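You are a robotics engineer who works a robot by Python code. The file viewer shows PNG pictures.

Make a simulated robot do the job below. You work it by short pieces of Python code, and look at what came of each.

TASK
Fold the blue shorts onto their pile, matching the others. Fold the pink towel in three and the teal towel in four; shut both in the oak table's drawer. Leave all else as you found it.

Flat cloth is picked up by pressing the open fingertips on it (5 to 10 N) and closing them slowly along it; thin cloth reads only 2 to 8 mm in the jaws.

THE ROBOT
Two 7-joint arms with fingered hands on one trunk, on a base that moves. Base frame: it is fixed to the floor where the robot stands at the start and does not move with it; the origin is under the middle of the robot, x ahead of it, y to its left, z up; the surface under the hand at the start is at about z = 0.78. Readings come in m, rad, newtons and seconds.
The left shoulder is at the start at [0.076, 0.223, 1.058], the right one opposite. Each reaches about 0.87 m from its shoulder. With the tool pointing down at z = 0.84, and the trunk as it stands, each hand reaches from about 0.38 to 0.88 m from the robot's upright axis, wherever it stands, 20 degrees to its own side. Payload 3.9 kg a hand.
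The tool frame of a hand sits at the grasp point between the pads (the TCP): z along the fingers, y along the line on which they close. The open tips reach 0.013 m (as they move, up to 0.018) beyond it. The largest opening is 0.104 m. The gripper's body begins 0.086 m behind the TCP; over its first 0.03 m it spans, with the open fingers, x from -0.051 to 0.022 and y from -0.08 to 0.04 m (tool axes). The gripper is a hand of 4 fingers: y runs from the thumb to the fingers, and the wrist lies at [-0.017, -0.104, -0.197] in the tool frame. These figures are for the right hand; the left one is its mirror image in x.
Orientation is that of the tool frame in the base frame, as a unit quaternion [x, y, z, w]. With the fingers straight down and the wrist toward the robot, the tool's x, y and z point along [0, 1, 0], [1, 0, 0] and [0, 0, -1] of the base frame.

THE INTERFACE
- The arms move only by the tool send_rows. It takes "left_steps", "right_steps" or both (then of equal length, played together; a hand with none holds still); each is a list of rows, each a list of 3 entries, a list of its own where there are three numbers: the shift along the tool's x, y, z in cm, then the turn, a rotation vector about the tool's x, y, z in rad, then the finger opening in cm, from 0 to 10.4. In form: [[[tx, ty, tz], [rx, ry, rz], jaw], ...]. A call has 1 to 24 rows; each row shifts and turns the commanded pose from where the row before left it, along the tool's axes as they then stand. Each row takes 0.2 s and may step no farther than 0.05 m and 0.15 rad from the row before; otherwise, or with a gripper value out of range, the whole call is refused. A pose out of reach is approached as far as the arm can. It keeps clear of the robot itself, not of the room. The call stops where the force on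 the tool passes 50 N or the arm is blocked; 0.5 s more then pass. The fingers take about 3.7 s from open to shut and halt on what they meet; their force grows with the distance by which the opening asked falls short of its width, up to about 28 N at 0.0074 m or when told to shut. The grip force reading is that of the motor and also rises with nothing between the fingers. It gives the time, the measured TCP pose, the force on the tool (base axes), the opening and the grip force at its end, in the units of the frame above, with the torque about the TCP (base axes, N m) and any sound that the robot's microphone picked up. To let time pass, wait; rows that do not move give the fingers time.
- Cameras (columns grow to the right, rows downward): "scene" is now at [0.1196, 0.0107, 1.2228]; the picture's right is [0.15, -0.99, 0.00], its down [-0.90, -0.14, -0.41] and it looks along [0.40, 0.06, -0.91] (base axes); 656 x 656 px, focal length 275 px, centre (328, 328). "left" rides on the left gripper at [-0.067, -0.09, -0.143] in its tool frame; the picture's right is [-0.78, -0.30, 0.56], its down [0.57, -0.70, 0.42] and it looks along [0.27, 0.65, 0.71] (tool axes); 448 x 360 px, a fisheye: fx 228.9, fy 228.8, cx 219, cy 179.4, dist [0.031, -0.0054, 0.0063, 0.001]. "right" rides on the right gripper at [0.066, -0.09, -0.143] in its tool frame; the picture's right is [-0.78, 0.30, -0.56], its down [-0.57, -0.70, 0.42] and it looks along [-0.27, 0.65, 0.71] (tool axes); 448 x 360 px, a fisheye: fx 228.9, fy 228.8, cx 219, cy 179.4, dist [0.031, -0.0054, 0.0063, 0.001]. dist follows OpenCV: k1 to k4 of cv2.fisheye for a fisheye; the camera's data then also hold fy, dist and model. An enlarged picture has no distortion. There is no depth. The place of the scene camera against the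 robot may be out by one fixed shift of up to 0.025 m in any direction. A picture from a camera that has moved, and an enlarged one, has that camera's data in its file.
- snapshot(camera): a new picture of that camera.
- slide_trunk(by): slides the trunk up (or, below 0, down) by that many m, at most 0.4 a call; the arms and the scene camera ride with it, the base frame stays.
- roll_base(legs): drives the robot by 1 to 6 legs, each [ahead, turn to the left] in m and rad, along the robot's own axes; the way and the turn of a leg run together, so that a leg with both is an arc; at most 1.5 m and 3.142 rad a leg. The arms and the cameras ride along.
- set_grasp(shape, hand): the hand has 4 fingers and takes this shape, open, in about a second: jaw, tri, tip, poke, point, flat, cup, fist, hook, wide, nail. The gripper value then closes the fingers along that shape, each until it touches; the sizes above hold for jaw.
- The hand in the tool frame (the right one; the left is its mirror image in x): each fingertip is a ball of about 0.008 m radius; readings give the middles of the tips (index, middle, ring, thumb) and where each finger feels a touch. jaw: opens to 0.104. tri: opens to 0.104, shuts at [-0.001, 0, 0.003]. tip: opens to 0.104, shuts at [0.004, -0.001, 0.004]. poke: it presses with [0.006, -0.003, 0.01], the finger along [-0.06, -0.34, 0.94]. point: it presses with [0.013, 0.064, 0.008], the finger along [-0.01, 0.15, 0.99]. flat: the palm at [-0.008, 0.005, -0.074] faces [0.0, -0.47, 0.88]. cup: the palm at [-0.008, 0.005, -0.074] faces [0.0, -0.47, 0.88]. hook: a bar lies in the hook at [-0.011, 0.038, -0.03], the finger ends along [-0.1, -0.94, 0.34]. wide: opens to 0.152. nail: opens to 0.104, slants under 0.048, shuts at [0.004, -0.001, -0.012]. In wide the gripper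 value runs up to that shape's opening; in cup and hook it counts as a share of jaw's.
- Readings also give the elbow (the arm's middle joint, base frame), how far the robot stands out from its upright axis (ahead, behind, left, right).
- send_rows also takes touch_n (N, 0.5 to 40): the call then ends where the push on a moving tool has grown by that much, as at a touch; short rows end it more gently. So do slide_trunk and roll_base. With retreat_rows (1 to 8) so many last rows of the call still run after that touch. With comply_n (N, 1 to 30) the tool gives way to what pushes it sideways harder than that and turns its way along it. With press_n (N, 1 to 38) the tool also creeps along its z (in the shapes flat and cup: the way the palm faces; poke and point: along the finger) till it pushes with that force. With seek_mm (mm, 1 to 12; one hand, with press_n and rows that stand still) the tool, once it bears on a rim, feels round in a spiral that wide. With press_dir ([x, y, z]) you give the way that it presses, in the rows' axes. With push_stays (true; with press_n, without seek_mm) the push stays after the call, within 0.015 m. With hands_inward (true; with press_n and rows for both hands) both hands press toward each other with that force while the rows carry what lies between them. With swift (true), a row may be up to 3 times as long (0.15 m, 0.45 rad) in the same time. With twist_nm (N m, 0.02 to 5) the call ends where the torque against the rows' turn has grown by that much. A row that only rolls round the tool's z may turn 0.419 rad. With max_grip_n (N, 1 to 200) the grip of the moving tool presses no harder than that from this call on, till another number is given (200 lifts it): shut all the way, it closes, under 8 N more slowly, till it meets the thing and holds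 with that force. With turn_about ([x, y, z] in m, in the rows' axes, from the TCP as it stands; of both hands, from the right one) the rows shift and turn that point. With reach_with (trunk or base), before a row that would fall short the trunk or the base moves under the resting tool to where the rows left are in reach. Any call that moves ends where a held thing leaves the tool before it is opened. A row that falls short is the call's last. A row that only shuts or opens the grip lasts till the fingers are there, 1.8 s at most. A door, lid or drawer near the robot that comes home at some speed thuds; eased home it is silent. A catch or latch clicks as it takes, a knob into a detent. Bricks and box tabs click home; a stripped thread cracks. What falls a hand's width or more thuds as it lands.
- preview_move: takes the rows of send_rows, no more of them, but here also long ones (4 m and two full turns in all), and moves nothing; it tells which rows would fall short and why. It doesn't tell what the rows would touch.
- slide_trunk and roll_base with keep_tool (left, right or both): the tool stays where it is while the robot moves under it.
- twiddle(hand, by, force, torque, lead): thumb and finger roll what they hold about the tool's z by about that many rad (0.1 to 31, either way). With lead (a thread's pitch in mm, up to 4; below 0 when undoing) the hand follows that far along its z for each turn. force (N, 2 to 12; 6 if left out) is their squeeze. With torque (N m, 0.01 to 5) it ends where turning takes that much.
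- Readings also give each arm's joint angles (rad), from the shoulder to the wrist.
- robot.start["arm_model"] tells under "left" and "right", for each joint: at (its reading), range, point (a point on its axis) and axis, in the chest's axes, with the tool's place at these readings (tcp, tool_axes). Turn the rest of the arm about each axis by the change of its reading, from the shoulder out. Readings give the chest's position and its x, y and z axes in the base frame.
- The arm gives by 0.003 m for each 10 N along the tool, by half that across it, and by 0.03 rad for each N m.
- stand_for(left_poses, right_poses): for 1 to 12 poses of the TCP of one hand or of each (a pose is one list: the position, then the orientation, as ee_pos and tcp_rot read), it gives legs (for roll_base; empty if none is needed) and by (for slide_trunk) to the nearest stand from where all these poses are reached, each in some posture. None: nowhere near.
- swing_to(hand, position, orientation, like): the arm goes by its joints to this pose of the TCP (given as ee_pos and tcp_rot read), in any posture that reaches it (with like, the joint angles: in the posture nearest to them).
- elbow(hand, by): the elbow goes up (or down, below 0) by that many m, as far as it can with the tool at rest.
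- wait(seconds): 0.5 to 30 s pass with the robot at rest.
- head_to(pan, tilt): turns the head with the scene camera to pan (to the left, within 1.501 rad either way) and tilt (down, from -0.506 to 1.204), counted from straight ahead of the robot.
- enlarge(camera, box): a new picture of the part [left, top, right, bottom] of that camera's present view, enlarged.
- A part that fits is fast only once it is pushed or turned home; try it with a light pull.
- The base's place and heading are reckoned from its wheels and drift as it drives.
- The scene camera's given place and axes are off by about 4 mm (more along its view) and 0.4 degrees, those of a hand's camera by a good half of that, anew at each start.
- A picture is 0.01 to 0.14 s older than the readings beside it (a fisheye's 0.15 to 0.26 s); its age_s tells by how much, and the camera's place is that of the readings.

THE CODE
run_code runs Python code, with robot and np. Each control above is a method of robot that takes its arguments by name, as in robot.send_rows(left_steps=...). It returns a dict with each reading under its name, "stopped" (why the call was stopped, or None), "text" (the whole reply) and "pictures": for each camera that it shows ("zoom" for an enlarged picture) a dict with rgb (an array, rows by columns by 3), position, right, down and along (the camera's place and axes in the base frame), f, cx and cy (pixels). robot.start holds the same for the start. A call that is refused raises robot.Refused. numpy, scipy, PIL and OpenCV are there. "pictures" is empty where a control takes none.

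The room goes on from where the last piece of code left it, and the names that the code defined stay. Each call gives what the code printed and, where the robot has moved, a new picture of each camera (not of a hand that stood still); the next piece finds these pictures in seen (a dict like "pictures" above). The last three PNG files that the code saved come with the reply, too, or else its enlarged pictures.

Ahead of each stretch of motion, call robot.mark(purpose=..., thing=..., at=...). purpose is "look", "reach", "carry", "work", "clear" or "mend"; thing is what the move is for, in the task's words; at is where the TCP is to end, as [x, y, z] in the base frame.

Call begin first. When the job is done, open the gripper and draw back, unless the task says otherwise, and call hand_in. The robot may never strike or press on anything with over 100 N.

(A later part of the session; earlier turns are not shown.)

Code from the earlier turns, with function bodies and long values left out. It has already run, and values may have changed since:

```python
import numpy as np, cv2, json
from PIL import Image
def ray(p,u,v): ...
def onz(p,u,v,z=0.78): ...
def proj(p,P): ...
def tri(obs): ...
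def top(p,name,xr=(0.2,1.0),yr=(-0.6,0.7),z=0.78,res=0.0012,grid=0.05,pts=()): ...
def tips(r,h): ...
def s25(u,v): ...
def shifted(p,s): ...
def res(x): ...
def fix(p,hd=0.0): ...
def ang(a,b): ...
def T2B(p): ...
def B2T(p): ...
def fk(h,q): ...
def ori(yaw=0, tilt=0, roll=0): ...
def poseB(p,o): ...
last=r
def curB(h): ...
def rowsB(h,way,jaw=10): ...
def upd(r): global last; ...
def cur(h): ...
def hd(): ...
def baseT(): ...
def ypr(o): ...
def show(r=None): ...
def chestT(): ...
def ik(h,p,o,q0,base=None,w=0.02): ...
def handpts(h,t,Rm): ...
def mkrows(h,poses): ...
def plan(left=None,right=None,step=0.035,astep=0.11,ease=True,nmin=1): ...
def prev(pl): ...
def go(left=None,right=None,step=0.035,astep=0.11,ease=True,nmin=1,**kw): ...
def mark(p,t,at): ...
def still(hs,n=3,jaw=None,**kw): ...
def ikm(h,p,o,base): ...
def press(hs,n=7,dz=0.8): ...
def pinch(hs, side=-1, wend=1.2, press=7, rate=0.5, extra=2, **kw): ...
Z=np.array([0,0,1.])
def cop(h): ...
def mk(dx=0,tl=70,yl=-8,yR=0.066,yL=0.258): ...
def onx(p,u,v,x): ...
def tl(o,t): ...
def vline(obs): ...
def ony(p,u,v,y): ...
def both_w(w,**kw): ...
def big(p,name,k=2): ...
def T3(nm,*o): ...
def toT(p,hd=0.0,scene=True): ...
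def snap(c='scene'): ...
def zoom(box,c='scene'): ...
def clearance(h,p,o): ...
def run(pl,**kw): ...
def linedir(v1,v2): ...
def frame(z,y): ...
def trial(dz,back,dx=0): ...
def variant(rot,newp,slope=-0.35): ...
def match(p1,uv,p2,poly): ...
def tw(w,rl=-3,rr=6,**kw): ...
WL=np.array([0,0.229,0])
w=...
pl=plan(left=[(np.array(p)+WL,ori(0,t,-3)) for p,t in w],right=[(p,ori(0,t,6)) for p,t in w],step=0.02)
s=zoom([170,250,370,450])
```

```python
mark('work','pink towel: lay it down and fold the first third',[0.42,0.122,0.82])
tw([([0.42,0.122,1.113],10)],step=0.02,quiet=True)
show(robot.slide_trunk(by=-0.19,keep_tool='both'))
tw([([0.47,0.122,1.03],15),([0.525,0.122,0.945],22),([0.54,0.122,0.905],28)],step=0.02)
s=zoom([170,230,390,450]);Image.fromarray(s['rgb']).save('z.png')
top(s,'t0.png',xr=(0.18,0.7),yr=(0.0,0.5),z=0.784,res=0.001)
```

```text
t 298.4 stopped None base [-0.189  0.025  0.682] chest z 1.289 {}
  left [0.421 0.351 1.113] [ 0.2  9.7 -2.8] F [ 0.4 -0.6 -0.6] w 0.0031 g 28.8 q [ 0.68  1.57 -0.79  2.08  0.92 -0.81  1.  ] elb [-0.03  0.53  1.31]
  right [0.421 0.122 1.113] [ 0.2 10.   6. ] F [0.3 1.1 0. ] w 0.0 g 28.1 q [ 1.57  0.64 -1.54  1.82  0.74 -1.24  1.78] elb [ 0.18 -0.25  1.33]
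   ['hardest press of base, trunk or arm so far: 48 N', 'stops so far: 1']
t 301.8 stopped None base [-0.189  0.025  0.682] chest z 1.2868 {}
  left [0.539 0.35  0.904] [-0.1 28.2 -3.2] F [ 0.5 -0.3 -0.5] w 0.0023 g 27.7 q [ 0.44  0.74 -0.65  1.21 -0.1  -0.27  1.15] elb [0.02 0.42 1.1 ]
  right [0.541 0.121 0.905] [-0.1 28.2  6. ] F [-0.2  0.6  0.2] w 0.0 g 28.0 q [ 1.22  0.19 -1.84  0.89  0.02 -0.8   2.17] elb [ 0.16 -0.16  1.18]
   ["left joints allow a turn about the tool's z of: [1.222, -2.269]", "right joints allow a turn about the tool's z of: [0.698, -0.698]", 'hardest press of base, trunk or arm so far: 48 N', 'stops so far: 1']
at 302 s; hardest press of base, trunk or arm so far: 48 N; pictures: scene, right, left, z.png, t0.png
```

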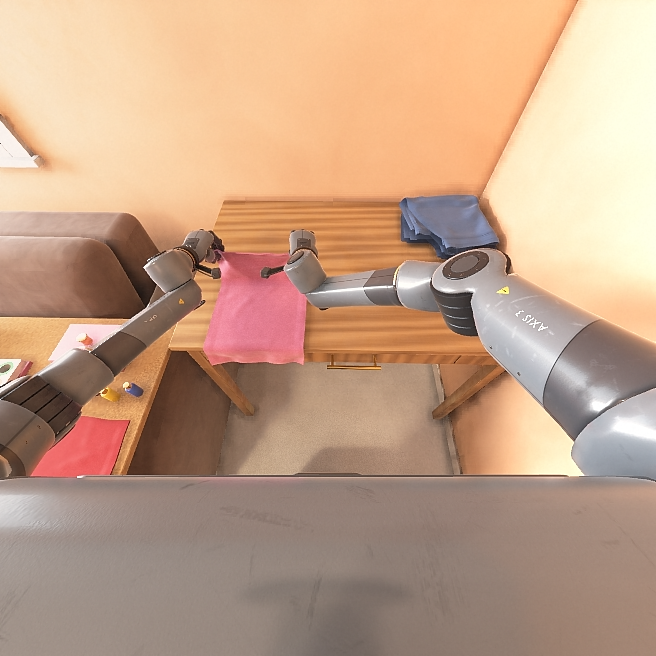

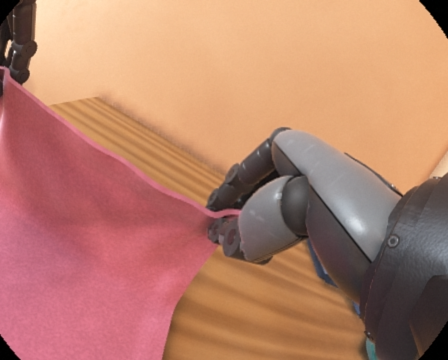

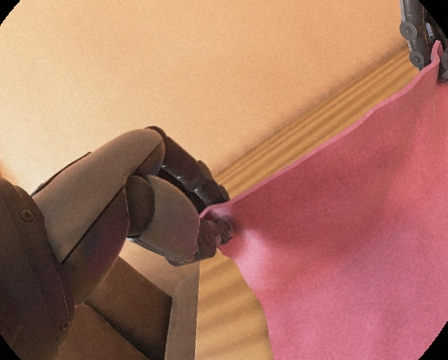

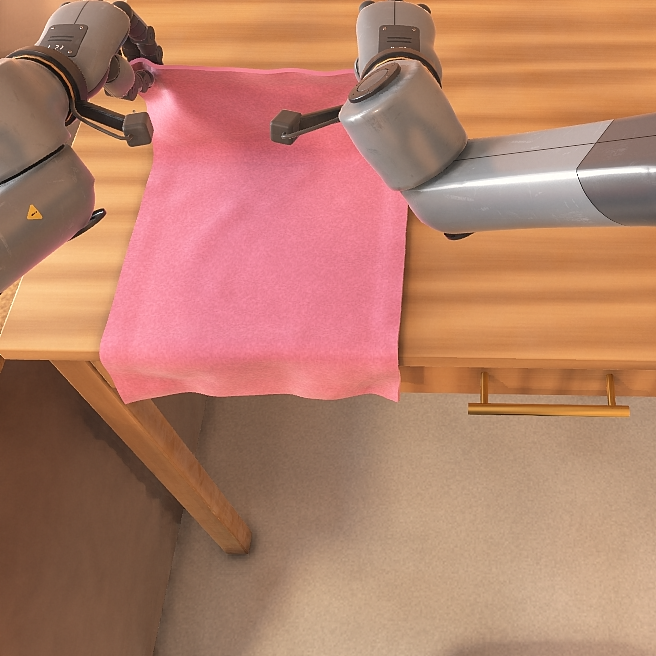

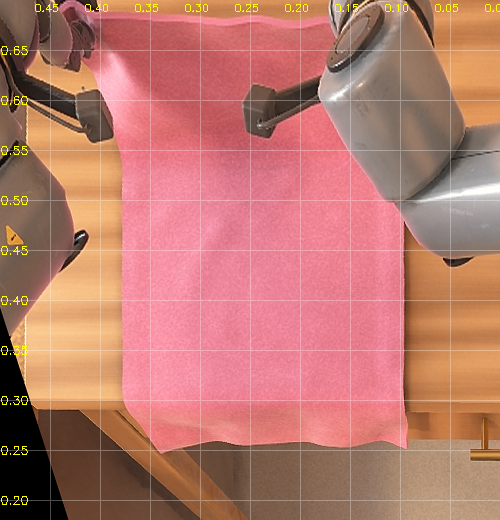

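```python
tw([([0.49,0.122,0.892],36),([0.44,0.122,0.858],46),([0.405,0.122,0.817],55)],step=0.015,astep=0.07)
s=zoom([170,230,390,450]);Image.fromarray(s['rgb']).save('z.png')
top(s,'t0.png',xr=(0.18,0.7),yr=(0.0,0.5),z=0.79,res=0.001)
```

```text
t 305.2 stopped None base [-0.189  0.025  0.682] chest z 1.2873 {}
  left [0.404 0.351 0.818] [ 0.2 54.7 -3.3] F [ 0.9 -0.5 -1.1] w 0.0022 g 27.8 q [-0.01 -0.01  0.23  1.12 -0.55  0.57  0.51] elb [-0.1   0.25  1.  ]
  right [0.404 0.124 0.818] [-0.2 54.8  6.1] F [0.6 0.6 0.2] w 0.0 g 28.0 q [ 0.87  0.01 -2.06  0.72 -0.58 -1.34  2.61] elb [ 0.09 -0.14  1.09]
   ["left joints allow a turn about the tool's z of: [5.236, -0.349]", "right joints allow a turn about the tool's z of: [0.524, -2.269]", 'hardest press of base, trunk or arm so far: 48 N', 'stops so far: 1']
at 305 s; hardest press of base, trunk or arm so far: 48 N; pictures: scene, right, left, z.png, t0.png
```

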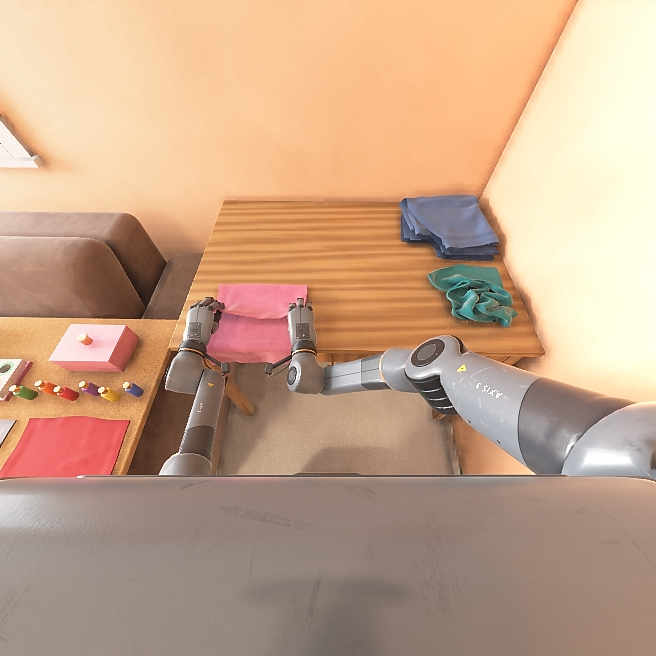

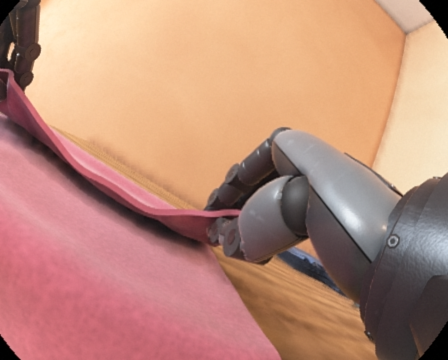

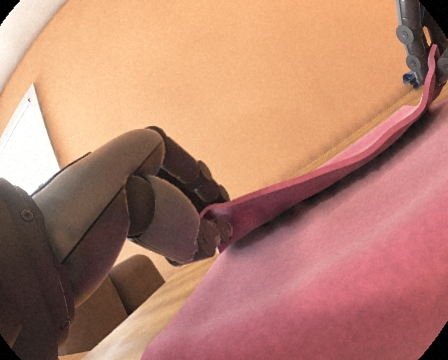

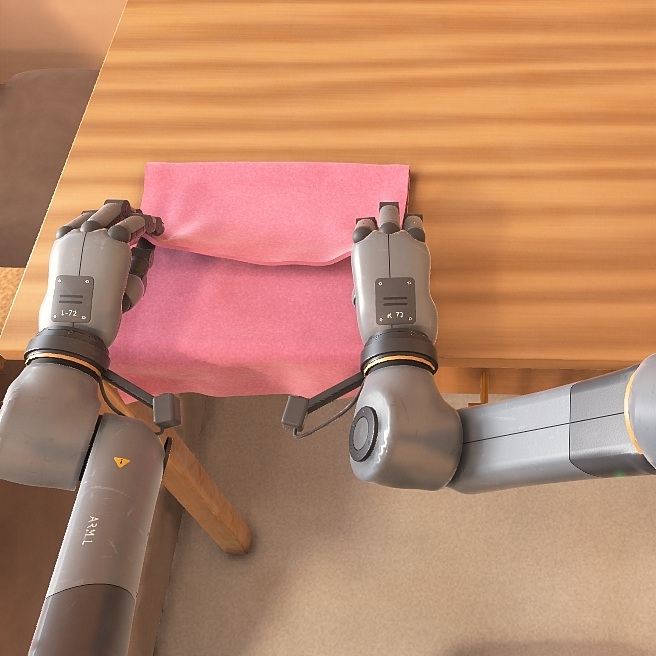

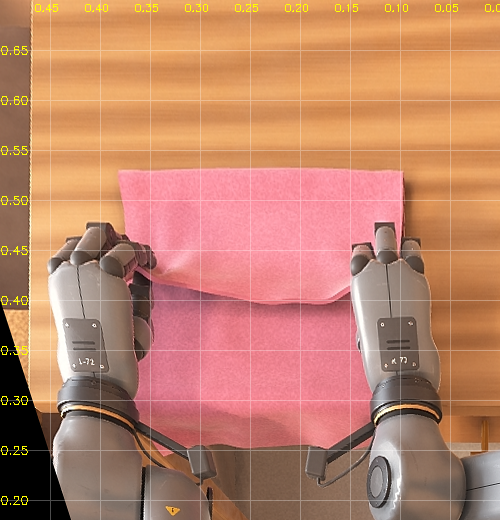

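```python
mark('clear','pink towel, first fold',[0.3,0.122,0.83])
pl_,ol=cur('left');pr_,orr=cur('right')
go(left=[(pl_+ol.apply([0,0.009,0]),None,2.4)],right=[(pr_+orr.apply([0,0.009,0]),None,2.4)],nmin=5,ease=False,quiet=True)
mark('reach','pink towel, overhanging end',[0.275,0.122,0.75])
pl=plan(left=[(pl_+[-0.05,0,0.012],None,2.6),([0.25,0.352,0.82],ori(0,68,-3),4),([0.205,0.352,0.77],ori(-10,80,0),5)],right=[(pr_+[-0.05,0,0.012],None,2.6),([0.25,0.122,0.82],ori(0,68,6),4),([0.205,0.120,0.77],ori(10,80,0),5)],step=0.025)
print(prev(pl));run(pl)
s=zoom([170,230,390,450]);Image.fromarray(s['rgb']).save('z.png')
```

```text
["right hand would fall short: row 10, 11 (row 10: the arm would meet the robot's body; short by 0.024 m and 0.07 rad; the last pose is in reach with the trunk moved by -0.1 m; with reach_with the robot looks for a place from which the rows are in reach)"]
NOT RUN ["right hand would fall short: row 10, 11 (row 10: the arm would meet the robot's body; short by 0.024 m and 0.07 rad; the last pose is in reach with the trunk moved by -0.1 m; with reach_with the robot looks for a place from which the rows are in reach)"]
Traceback (most recent call last):
  File "code118", line 7, in <module>
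    print(prev(pl));run(pl)
                    ~~~^^^^
  File "code92", line 15, in run
    return _run(pl,**kw)
  File "code16", line 39, in run
    if any('fall short' in l for l in t): print('NOT RUN',t);raise RuntimeError('short')
                                                             ^^^^^^^^^^^^^^^^^^^^^^^^^^^
RuntimeError: short
at 307 s; hardest press of base, trunk or arm so far: 48 N; pictures: scene, right, left
```

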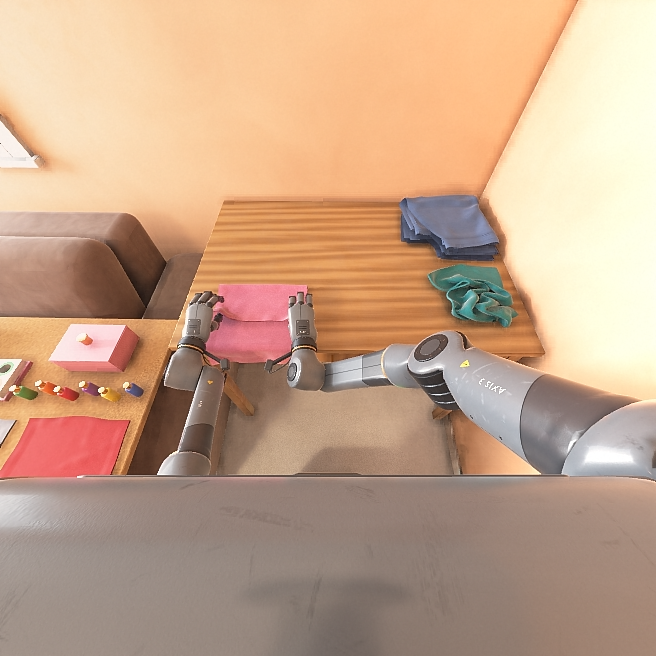

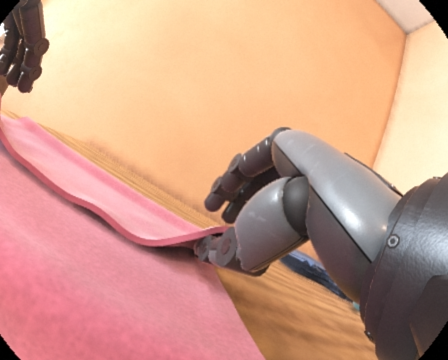

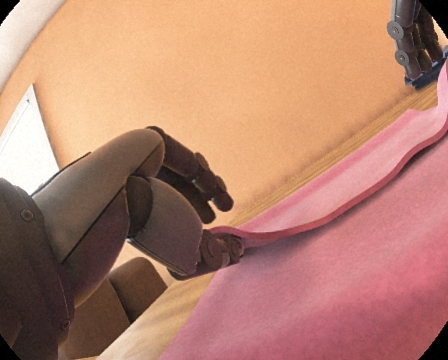

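```python
pl_,ol=cur('left');pr_,orr=cur('right')
pl=plan(left=[(pl_+[-0.045,0,0.002],None,2.6),([0.27,0.352,0.84],ori(0,62,-3),4),([0.195,0.352,0.85],ori(-10,75,0),5)],right=[(pr_+[-0.045,0,0.002],None,2.6),([0.27,0.122,0.84],ori(0,62,6),4),([0.195,0.118,0.85],ori(15,75,0),5)],step=0.025)
print(prev(pl));run(pl,quiet=True)
show(robot.slide_trunk(by=-0.10))
s=zoom([150,230,390,470]);Image.fromarray(s['rgb']).save('z.png')
a=zoom([200,100,448,340],'left');b=zoom([0,60,250,330],'right');big(a,'a.png',1.5);big(b,'b.png',1.5)
```

```text
['every row is in reach']
t 311.0 stopped None base [-0.189  0.025  0.682] chest z 1.1867 {}
  left [0.195 0.352 0.75 ] [-11.1  75.1   1.3] F [ 0.8 -0.7 -0.7] w 0.0492 g 0.1 q [-0.53  0.22 -0.08  1.37 -0.07  1.14  0.26] elb [-0.25  0.3   0.93]
  right [0.195 0.118 0.75 ] [14.6 75.1  0.2] F [-0.3  0.7 -0.4] w 0.0482 g 0.1 q [ 0.53  0.17 -1.96  1.03 -1.33 -1.77  2.4 ] elb [ 0.03 -0.2   0.93]
   ['hardest press of base, trunk or arm so far: 48 N', 'stops so far: 1']
at 311 s; hardest press of base, trunk or arm so far: 48 N; pictures: scene, right, left, z.png, a.png, b.png
```

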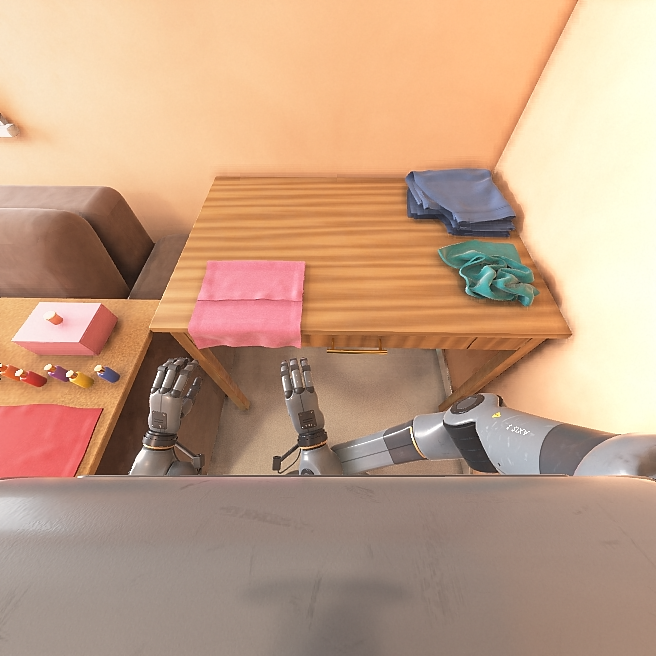

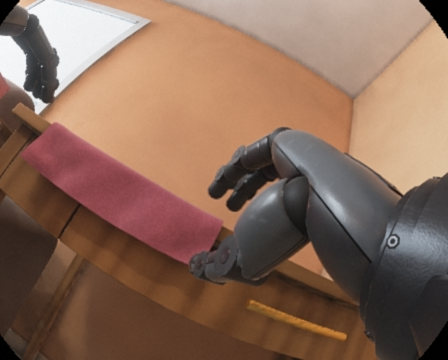

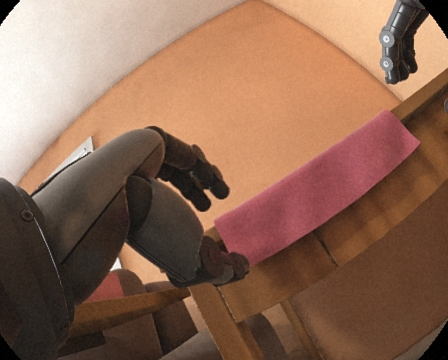

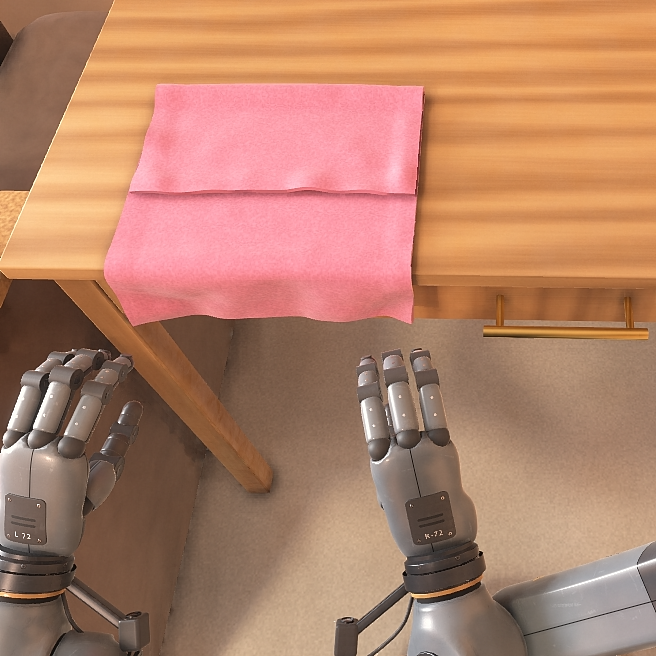

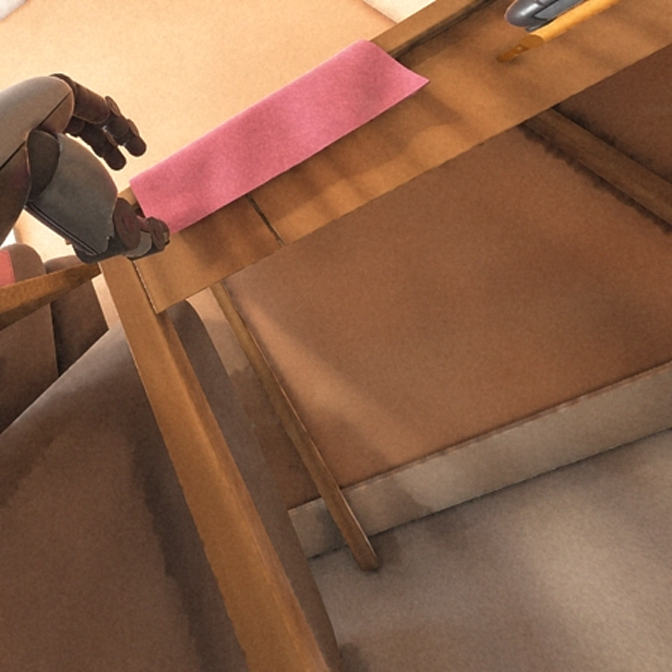

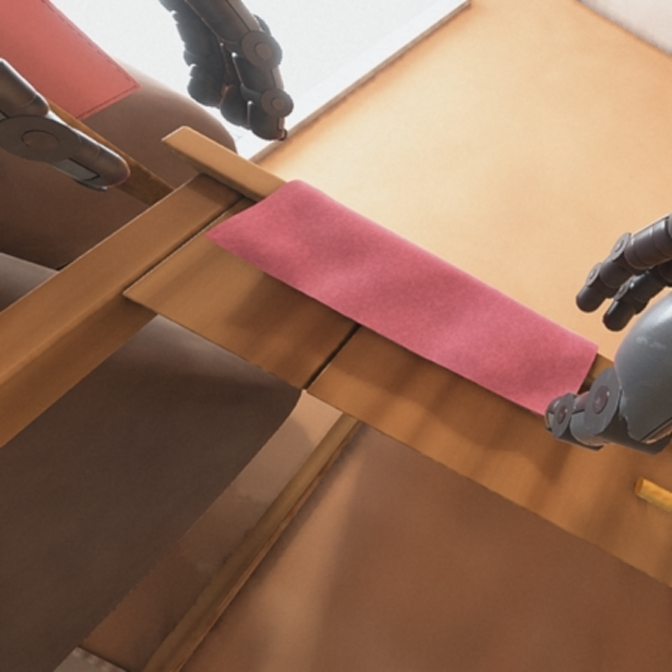

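```python
show()
import inspect
S=snap('scene'); L=snap('left'); R=snap('right')
big(S,'s.png',1.5); big(L,'l.png',2); big(R,'r.png',2)
```

```text
t 311.0 stopped None base [-0.189  0.025  0.682] chest z 1.1867 {}
  left [0.195 0.352 0.75 ] [-11.1  75.1   1.3] F [ 0.8 -0.7 -0.7] w 0.0492 g 0.1 q [-0.53  0.22 -0.08  1.37 -0.07  1.14  0.26] elb [-0.25  0.3   0.93]
  right [0.195 0.118 0.75 ] [14.6 75.1  0.2] F [-0.3  0.7 -0.4] w 0.0482 g 0.1 q [ 0.53  0.17 -1.96  1.03 -1.33 -1.77  2.4 ] elb [ 0.03 -0.2   0.93]
   ['hardest press of base, trunk or arm so far: 48 N', 'stops so far: 1']
at 311 s; hardest press of base, trunk or arm so far: 48 N; pictures: s.png, l.png, r.png
```

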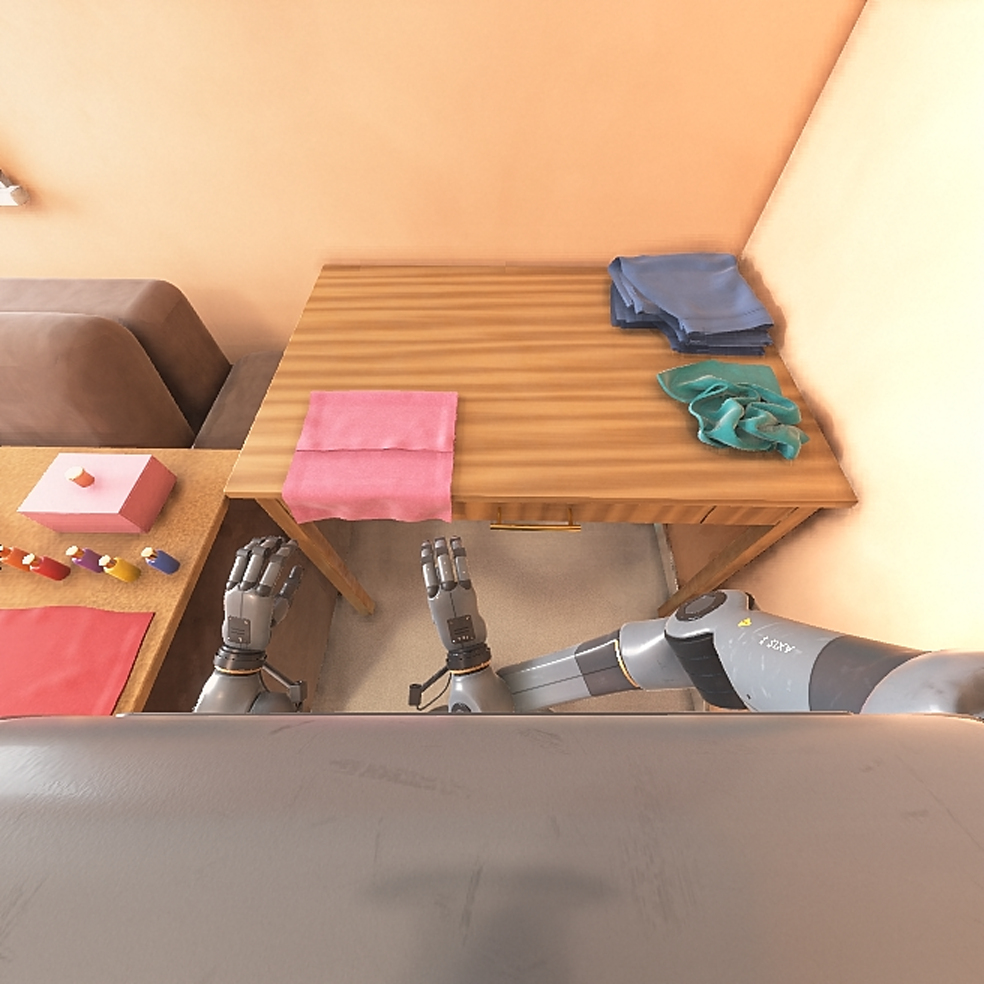

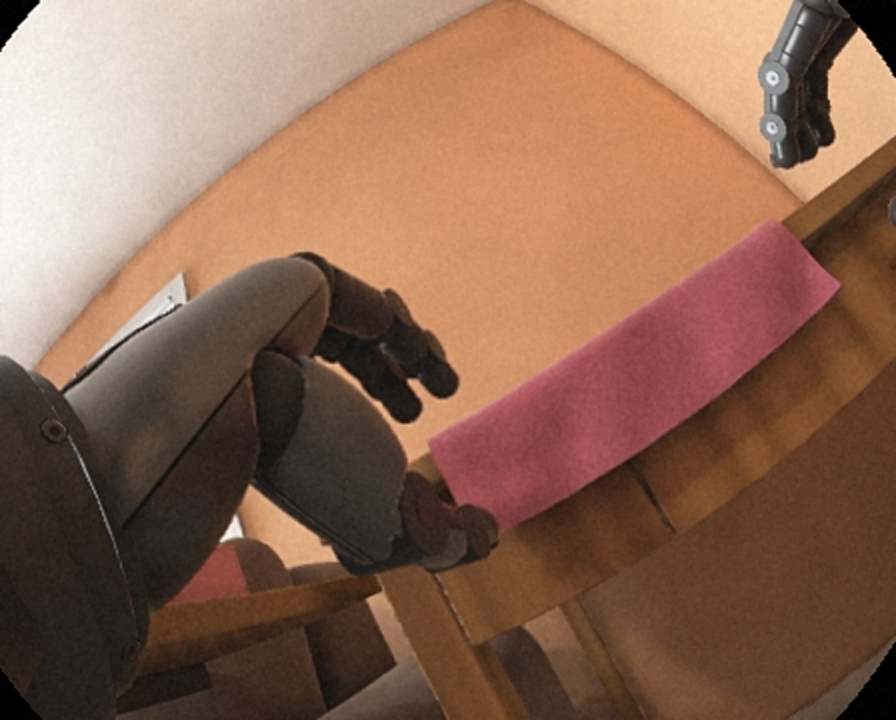

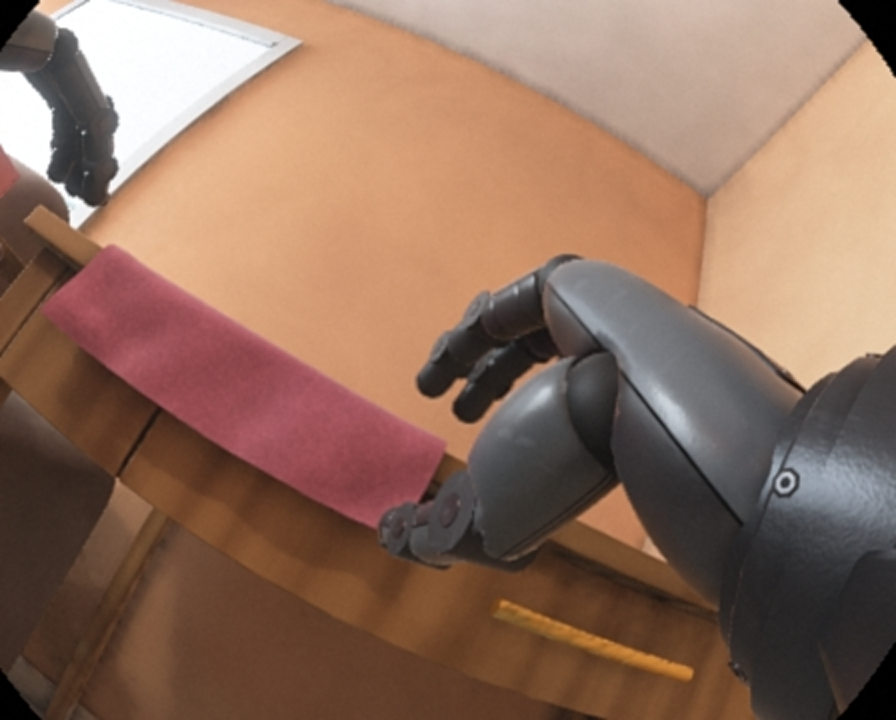

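```python
T3('right corner',(s,412,323),(a,429/1.5,81/1.5))
T3('left corner',(s,134,325),(b,206/1.5,235/1.5))
T3('right corner',(S,451/1.5,520.5/1.5),(L,840/2,285/2))
T3('left corner',(S,298/1.5,522/1.5),(R,42/2,311/2))
T3('right top',(L,778/2,221/2),(R,445/2,441/2))
T3('left top',(L,429/2,440/2),(R,110/2,244/2))
print(tips(last,'left')); print(tips(last,'right'))
import dis
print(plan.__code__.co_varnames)
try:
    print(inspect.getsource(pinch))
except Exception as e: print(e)
```

```text
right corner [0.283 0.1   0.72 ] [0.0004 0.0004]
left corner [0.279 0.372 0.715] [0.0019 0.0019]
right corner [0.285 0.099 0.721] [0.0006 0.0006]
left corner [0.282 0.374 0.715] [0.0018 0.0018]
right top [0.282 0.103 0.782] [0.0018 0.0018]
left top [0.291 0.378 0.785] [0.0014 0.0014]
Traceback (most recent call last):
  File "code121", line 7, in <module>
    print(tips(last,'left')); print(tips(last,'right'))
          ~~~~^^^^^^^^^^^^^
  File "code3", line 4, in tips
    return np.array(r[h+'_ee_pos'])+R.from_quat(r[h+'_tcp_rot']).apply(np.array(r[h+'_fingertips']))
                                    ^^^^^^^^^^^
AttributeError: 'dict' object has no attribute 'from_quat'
at 311 s; hardest press of base, trunk or arm so far: 48 N; pictures: none, as the robot has not moved
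```

```python
pS,pL,pR=S,L,R
from scipy.spatial.transform import Rotation as R
import types
used=set()
def names(c):
    s=set(c.co_names)
    for k in c.co_consts:
        if isinstance(k,types.CodeType): s|=names(k)
    return s
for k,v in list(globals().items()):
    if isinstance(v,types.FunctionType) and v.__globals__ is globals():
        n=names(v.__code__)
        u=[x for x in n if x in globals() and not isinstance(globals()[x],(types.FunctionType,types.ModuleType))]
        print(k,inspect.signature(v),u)
print(tips(last,'left')); print(tips(last,'right'))
```

```text
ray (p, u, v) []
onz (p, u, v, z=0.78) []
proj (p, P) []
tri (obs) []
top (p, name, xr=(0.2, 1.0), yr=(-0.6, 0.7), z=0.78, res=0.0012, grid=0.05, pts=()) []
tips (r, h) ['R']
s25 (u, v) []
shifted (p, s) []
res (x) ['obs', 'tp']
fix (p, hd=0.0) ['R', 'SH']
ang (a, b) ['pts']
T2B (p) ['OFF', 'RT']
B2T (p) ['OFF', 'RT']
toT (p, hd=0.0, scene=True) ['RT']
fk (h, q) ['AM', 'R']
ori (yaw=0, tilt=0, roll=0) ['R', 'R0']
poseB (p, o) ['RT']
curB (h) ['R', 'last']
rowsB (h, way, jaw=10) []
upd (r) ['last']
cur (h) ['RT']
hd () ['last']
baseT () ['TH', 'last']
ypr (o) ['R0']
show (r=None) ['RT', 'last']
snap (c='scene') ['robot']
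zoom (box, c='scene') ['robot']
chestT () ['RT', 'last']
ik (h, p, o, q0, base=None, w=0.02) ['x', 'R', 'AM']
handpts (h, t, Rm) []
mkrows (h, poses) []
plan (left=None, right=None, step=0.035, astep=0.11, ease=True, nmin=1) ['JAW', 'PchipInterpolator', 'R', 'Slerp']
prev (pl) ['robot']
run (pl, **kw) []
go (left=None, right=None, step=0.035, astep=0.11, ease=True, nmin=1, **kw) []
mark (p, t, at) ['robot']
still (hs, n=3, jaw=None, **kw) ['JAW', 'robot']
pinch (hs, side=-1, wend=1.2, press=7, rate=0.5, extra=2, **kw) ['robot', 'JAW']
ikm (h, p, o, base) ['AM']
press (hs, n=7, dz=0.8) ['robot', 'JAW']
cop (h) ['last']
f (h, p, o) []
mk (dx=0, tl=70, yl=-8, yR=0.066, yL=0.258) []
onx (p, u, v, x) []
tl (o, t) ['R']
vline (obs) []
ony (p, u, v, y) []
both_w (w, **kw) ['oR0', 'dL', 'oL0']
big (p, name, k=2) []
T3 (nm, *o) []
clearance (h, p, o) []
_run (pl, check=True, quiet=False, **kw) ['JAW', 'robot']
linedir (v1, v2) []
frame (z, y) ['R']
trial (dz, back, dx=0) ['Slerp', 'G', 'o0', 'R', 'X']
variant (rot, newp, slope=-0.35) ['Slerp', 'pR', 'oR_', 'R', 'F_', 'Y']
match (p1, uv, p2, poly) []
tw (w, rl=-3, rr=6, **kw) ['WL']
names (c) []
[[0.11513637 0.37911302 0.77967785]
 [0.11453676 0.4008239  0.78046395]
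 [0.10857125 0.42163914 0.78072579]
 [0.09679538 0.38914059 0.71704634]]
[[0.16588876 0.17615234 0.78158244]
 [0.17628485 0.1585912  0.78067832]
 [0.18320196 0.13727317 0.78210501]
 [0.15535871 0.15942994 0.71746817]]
at 311 s; hardest press of base, trunk or arm so far: 48 N; pictures: none, as the robot has not moved
```

```python
p,o=cur('right')
n=o.apply([1,0,0])
def onplane(pic,u,v,p0,n):
    r=ray(pic,u,v)
    r=r[1] if isinstance(r,tuple) else r
    c=np.array(pic['position']); t=np.dot(p0-c,n)/np.dot(r,n); return c+t*r
for nm,(u,v) in dict(tip=(395,528),tiptop=(405,502),tipend=(378,535),j1=(448,510),j1top=(458,470),top2=(470,450),j2=(510,530),bot=(450,566),bot2=(530,568),th=(500,400),th2=(560,360)).items():
    P=onplane(pR,u/2,v/2,p,n); print(nm,np.round(o.inv().apply(P-p),3))
# apron: seam between the drawer and the apron, seen by both hand cameras
T3('seam bottom',(pL,673/2,532/2),(pR,117/2,477/2))
print(onx(pL,476/2,644/2,0.308),onx(pR,0,0,0.3))
za=zoom([270,90,448,230],'left'); big(za,'a.png',1.5)
zb=zoom([0,90,180,260],'right'); big(zb,'b.png',1.5)
```

```text
tip [-0.    -0.034  0.008]
tiptop [-0.    -0.022  0.008]
tipend [ 0.    -0.035  0.021]
j1 [-0.    -0.032 -0.026]
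j1top [-0.    -0.017 -0.024]
top2 [-0.    -0.01  -0.028]
j2 [-0.    -0.045 -0.059]
bot [-0.    -0.053 -0.037]
bot2 [-0.    -0.056 -0.069]
th [-0.     0.008 -0.037]
th2 [-0.     0.011 -0.065]
seam bottom [0.324 0.276 0.66 ] [0.0012 0.0012]
[0.308      0.41515524 0.65972369] [0.3        0.95962634 0.99699227]
at 311 s; hardest press of base, trunk or arm so far: 48 N; pictures: a.png, b.png
```

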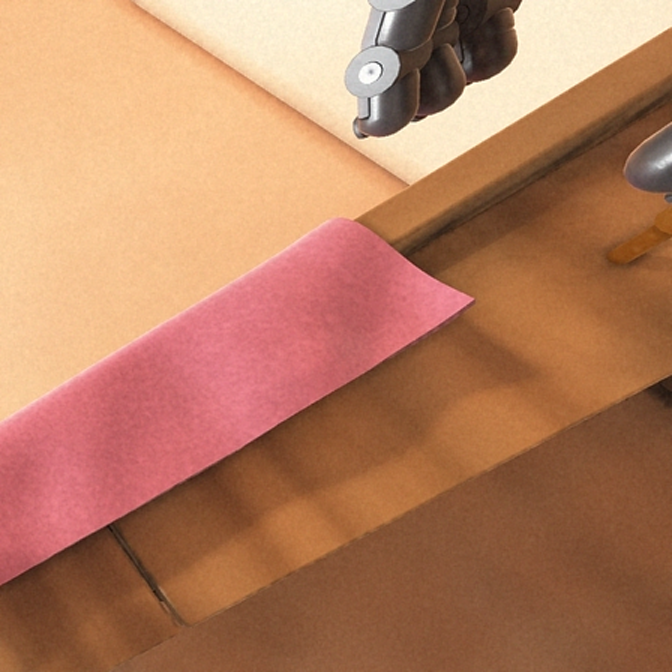

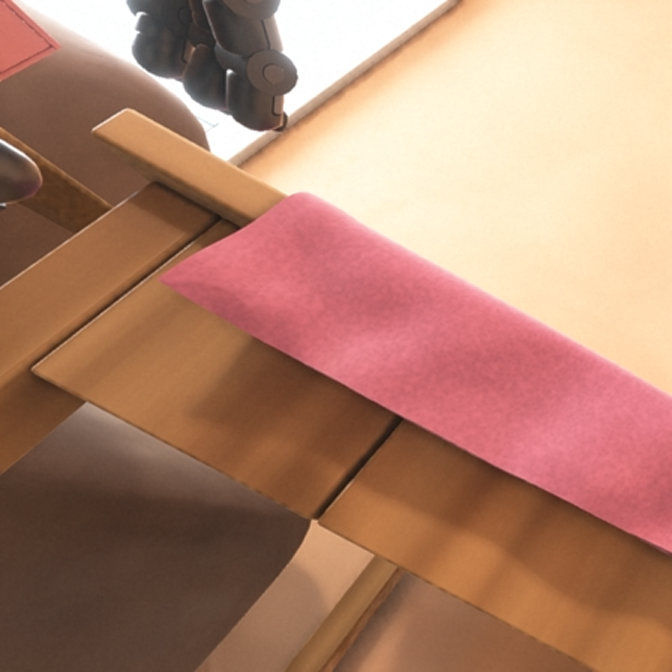

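```python
T3('handle L',(pR,500/2,607/2),(pS,490/1.5,528/1.5)); T3('handle R',(pR,692/2,675/2),(pS,580/1.5,530/1.5))
T3('seam bottom',(za,184/1.5,622/1.5),(zb,318/1.5,518/1.5))
for h in ['left','right']:
    print(h,[np.round(j['range'],2).tolist() for j in robot.start['arm_model'][h]['joints']] if 'joints' in robot.start['arm_model'][h] else robot.start['arm_model'][h].keys())
print([k for k in last.keys()])
q0={h:np.array(last[[k for k in last if k.startswith(h) and 'joint' in k][0]]) for h in ['left','right']}
print(ik('right',np.array([0.285,0.12,0.748]),ori(15,105,0),q0['right'],base=[-0.189,0.025,0.7,1.187]))
```

```text
handle L [0.278 0.031 0.708] [0. 0.]
handle R [ 0.274 -0.13   0.709] [0.0009 0.0009]
seam bottom [0.323 0.275 0.66 ] [0.0004 0.0004]
left dict_keys(['at', 'range', 'point', 'axis', 'slides', 'tcp', 'tool_axes'])
right dict_keys(['at', 'range', 'point', 'axis', 'slides', 'tcp', 'tool_axes'])
['stopped', 'text', 'clock', 'left_ee_pos', 'left_tcp_rot', 'left_contact_force', 'left_wrist_torque', 'left_grip_width', 'left_gripper_force', 'left_shape', 'left_fingertips', 'left_joint angles', 'left_elbow', 'right_ee_pos', 'right_tcp_rot', 'right_contact_force', 'right_wrist_torque', 'right_grip_width', 'right_gripper_force', 'right_shape', 'right_fingertips', 'right_joint angles', 'right_elbow', 'trunk travel left (down, up)', 'robot x, y, heading', 'stands out', 'chest position', 'chest axes', 'head pan, tilt', 'hardest press of base, trunk or arm so far', 'stops so far', 'pictures']
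(array([ 0.512429  , -0.22913801, -2.51563   ,  0.08491   , -0.809655  ,
       -1.82202919,  2.90394927]), np.float64(0.00953303716960182), np.float64(0.212392925781073), array([[-0.1173299 , -0.1276358 ,  1.1871    ],
       [-0.10644948, -0.19630569,  1.18958836],
       [-0.06999891, -0.17329224,  1.11429542],
       [-0.01048834, -0.10673391,  0.93019183],
       [ 0.05371023, -0.08611689,  0.83949314],
       [ 0.10700839,  0.03838588,  0.64153877],
       [ 0.14649933,  0.05251301,  0.67709295]]))
at 311 s; hardest press of base, trunk or arm so far: 48 N; pictures: none, as the robot has not moved
```

```python
print(robot.start['arm_model']['right']['range'], robot.start['arm_model']['left']['range'], last['trunk travel left (down, up)'])
def thumb2tcp(x,z,tilt,w,yaw,Yt):
    o=ori(yaw,tilt,0); return np.array([x,Yt,z])+o.apply([0,w/200+0.008,-0.002])
def chain(h,poses,bases,q):
    out=[]
    for (p,o),b in zip(poses,bases):
        q,e,ea,pts=ik(h,np.array(p),o,q,base=b)
        print('  ',h[0],np.round(p,3),np.round(ypr(o)),np.round(b,2),'err %.3f %.2f'%(e,ea),np.round(q,2),'elb',np.round(pts[3],2))
    return q
for cz in [1.1,1.03,0.97]:
  print(cz)
  for h,yaw,Yt in [('left',-10,0.354),('right',15,0.12)]:
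    ps=[(cur(h)[0]+Z*(cz-1.187)*0.2,ori(yaw,85,0))]+[(thumb2tcp(x,z,t,w,yaw,Yt),ori(yaw,t,0)) for x,z,t,w in [(0.26,0.697,100,9),(0.305,0.697,105,9),(0.246,0.764,90,3)]]
    chain(h,ps,[[-0.189,0.025,0.7,cz]]*4,q0[h])
```

```text
[[-1.15192, 2.96706], [-0.40143, 2.56563], [-2.56563, 2.56563], [0.03491, 2.51327], [-2.86234, 2.86234], [-2.00713, 2.00713], [-3.00197, 3.00197]] [[-1.15192, 2.96706], [-0.40143, 2.56563], [-2.56563, 2.56563], [0.03491, 2.51327], [-2.86234, 2.86234], [-2.00713, 2.00713], [-3.00197, 3.00197]] [-0.64, 0.3]
1.1
   l [0.195 0.352 0.732] [-10.  85.   0.] [-0.19  0.02  0.7   1.1 ] err 0.000 0.00 [-0.57  0.21 -0.05  1.52 -0.05  1.21  0.29] elb [-0.26  0.3   0.85]
   l [0.249 0.356 0.749] [170.  80. 180.] [-0.19  0.02  0.7   1.1 ] err 0.000 0.00 [-0.29  0.2  -0.05  1.24  0.03  1.45  0.25] elb [-0.18  0.3   0.82]
   l [0.29  0.357 0.748] [ 170.   75. -180.] [-0.19  0.02  0.7   1.1 ] err 0.000 0.00 [-0.09  0.2  -0.06  1.01  0.08  1.57  0.22] elb [-0.12  0.31  0.82]
code125:14: UserWarning: Gimbal lock detected. Setting third angle to zero since it is not possible to uniquely determine all angles.
  chain(h,ps,[[-0.189,0.025,0.7,cz]]*4,q0[h])
   l [0.244 0.354 0.787] [-10.  90.   0.] [-0.19  0.02  0.7   1.1 ] err 0.000 0.00 [-0.48  0.21 -0.03  1.6  -0.04  1.12  0.31] elb [-0.24  0.3   0.84]
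   r [0.195 0.118 0.733] [15. 85.  0.] [-0.19  0.02  0.7   1.1 ] err 0.000 0.00 [ 0.62  0.21 -1.95  1.18 -1.42 -1.87  2.29] elb [ 0.05 -0.21  0.86]
   r [0.249 0.117 0.749] [-165.   80.  180.] [-0.19  0.02  0.7   1.1 ] err 0.000 0.00 [ 0.66  0.09 -1.91  0.81 -1.47 -1.96  2.5 ] elb [ 0.06 -0.18  0.86]
   r [0.29  0.116 0.748] [-165.   75.  180.] [-0.19  0.02  0.7   1.1 ] err 0.000 0.00 [ 0.65 -0.05 -1.86  0.47 -1.45 -1.96  2.7 ] elb [ 0.05 -0.14  0.86]
   r [0.244 0.119 0.787] [15. 90.  0.] [-0.19  0.02  0.7   1.1 ] err 0.000 0.00 [ 0.76  0.26 -1.9   1.25 -1.39 -1.86  2.28] elb [ 0.09 -0.22  0.89]
1.03
   l [0.195 0.352 0.718] [-10.  85.   0.] [-0.19  0.02  0.7   1.03] err 0.000 0.00 [-0.67  0.22 -0.03  1.75 -0.07  1.07  0.34] elb [-0.29  0.29  0.79]
   l [0.249 0.356 0.749] [170.  80. 180.] [-0.19  0.02  0.7   1.03] err 0.000 0.00 [-0.41  0.19 -0.02  1.56 -0.    1.25  0.29] elb [-0.22  0.3   0.76]
   l [0.29  0.357 0.748] [ 170.   75. -180.] [-0.19  0.02  0.7   1.03] err 0.000 0.00 [-0.23  0.19 -0.02  1.39  0.04  1.34  0.26] elb [-0.17  0.3   0.75]
   l [0.244 0.354 0.787] [-10.  90.   0.] [-0.19  0.02  0.7   1.03] err 0.000 0.00 [-0.57  0.21  0.01  1.86 -0.06  0.94  0.36] elb [-0.26  0.3   0.78]
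   r [0.195 0.118 0.719] [15. 85.  0.] [-0.19  0.02  0.7   1.03] err 0.000 0.00 [ 0.7   0.3  -1.92  1.43 -1.43 -1.86  2.14] elb [ 0.08 -0.23  0.81]
   r [0.249 0.117 0.749] [-165.   80.  180.] [-0.19  0.02  0.7   1.03] err 0.000 0.00 [ 0.79  0.25 -1.87  1.19 -1.5  -1.92  2.29] elb [ 0.1  -0.21  0.82]
   r [0.29  0.116 0.748] [-165.   75.  180.] [-0.19  0.02  0.7   1.03] err 0.000 0.00 [ 0.8   0.19 -1.83  0.98 -1.49 -1.93  2.43] elb [ 0.1  -0.19  0.82]
   r [0.244 0.119 0.787] [15. 90.  0.] [-0.19  0.02  0.7   1.03] err 0.000 0.00 [ 0.85  0.37 -1.86  1.53 -1.39 -1.82  2.12] elb [ 0.11 -0.24  0.85]
0.97
   l [0.195 0.352 0.706] [-10.  85.   0.] [-0.19  0.02  0.7   0.97] err 0.000 0.00 [-0.74  0.22 -0.    1.93 -0.09  0.96  0.38] elb [-0.31  0.29  0.74]
   l [0.249 0.356 0.749] [170.  80. 180.] [-0.19  0.02  0.7   0.97] err 0.000 0.00 [-0.48  0.19  0.01  1.79 -0.02  1.09  0.33] elb [-0.24  0.3   0.71]
   l [0.29  0.357 0.748] [ 170.   75. -180.] [-0.19  0.02  0.7   0.97] err 0.000 0.00 [-0.31  0.19  0.01  1.63  0.01  1.16  0.3 ] elb [-0.19  0.3   0.69]
   l [0.244 0.354 0.787] [-10.  90.   0.] [-0.19  0.02  0.7   0.97] err 0.000 0.00 [-0.61  0.22  0.04  2.06 -0.07  0.79  0.41] elb [-0.27  0.3   0.73]
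   r [0.195 0.118 0.707] [15. 85.  0.] [-0.19  0.02  0.7   0.97] err 0.000 0.00 [ 0.76  0.37 -1.89  1.61 -1.43 -1.83  2.03] elb [ 0.09 -0.25  0.76]
   r [0.249 0.117 0.749] [-165.   80.  180.] [-0.19  0.02  0.7   0.97] err 0.000 0.00 [ 0.87  0.35 -1.82  1.44 -1.5  -1.87  2.15] elb [ 0.12 -0.24  0.79]
   r [0.29  0.116 0.748] [-165.   75.  180.] [-0.19  0.02  0.7   0.97] err 0.000 0.00 [ 0.89  0.31 -1.79  1.25 -1.51 -1.87  2.29] elb [ 0.12 -0.22  0.79]
   r [0.244 0.119 0.787] [15. 90.  0.] [-0.19  0.02  0.7   0.97] err 0.000 0.00 [ 0.92  0.45 -1.8   1.73 -1.37 -1.78  2.  ] elb [ 0.13 -0.26  0.81]
at 311 s; hardest press of base, trunk or arm so far: 48 N; pictures: none, as the robot has not moved
```

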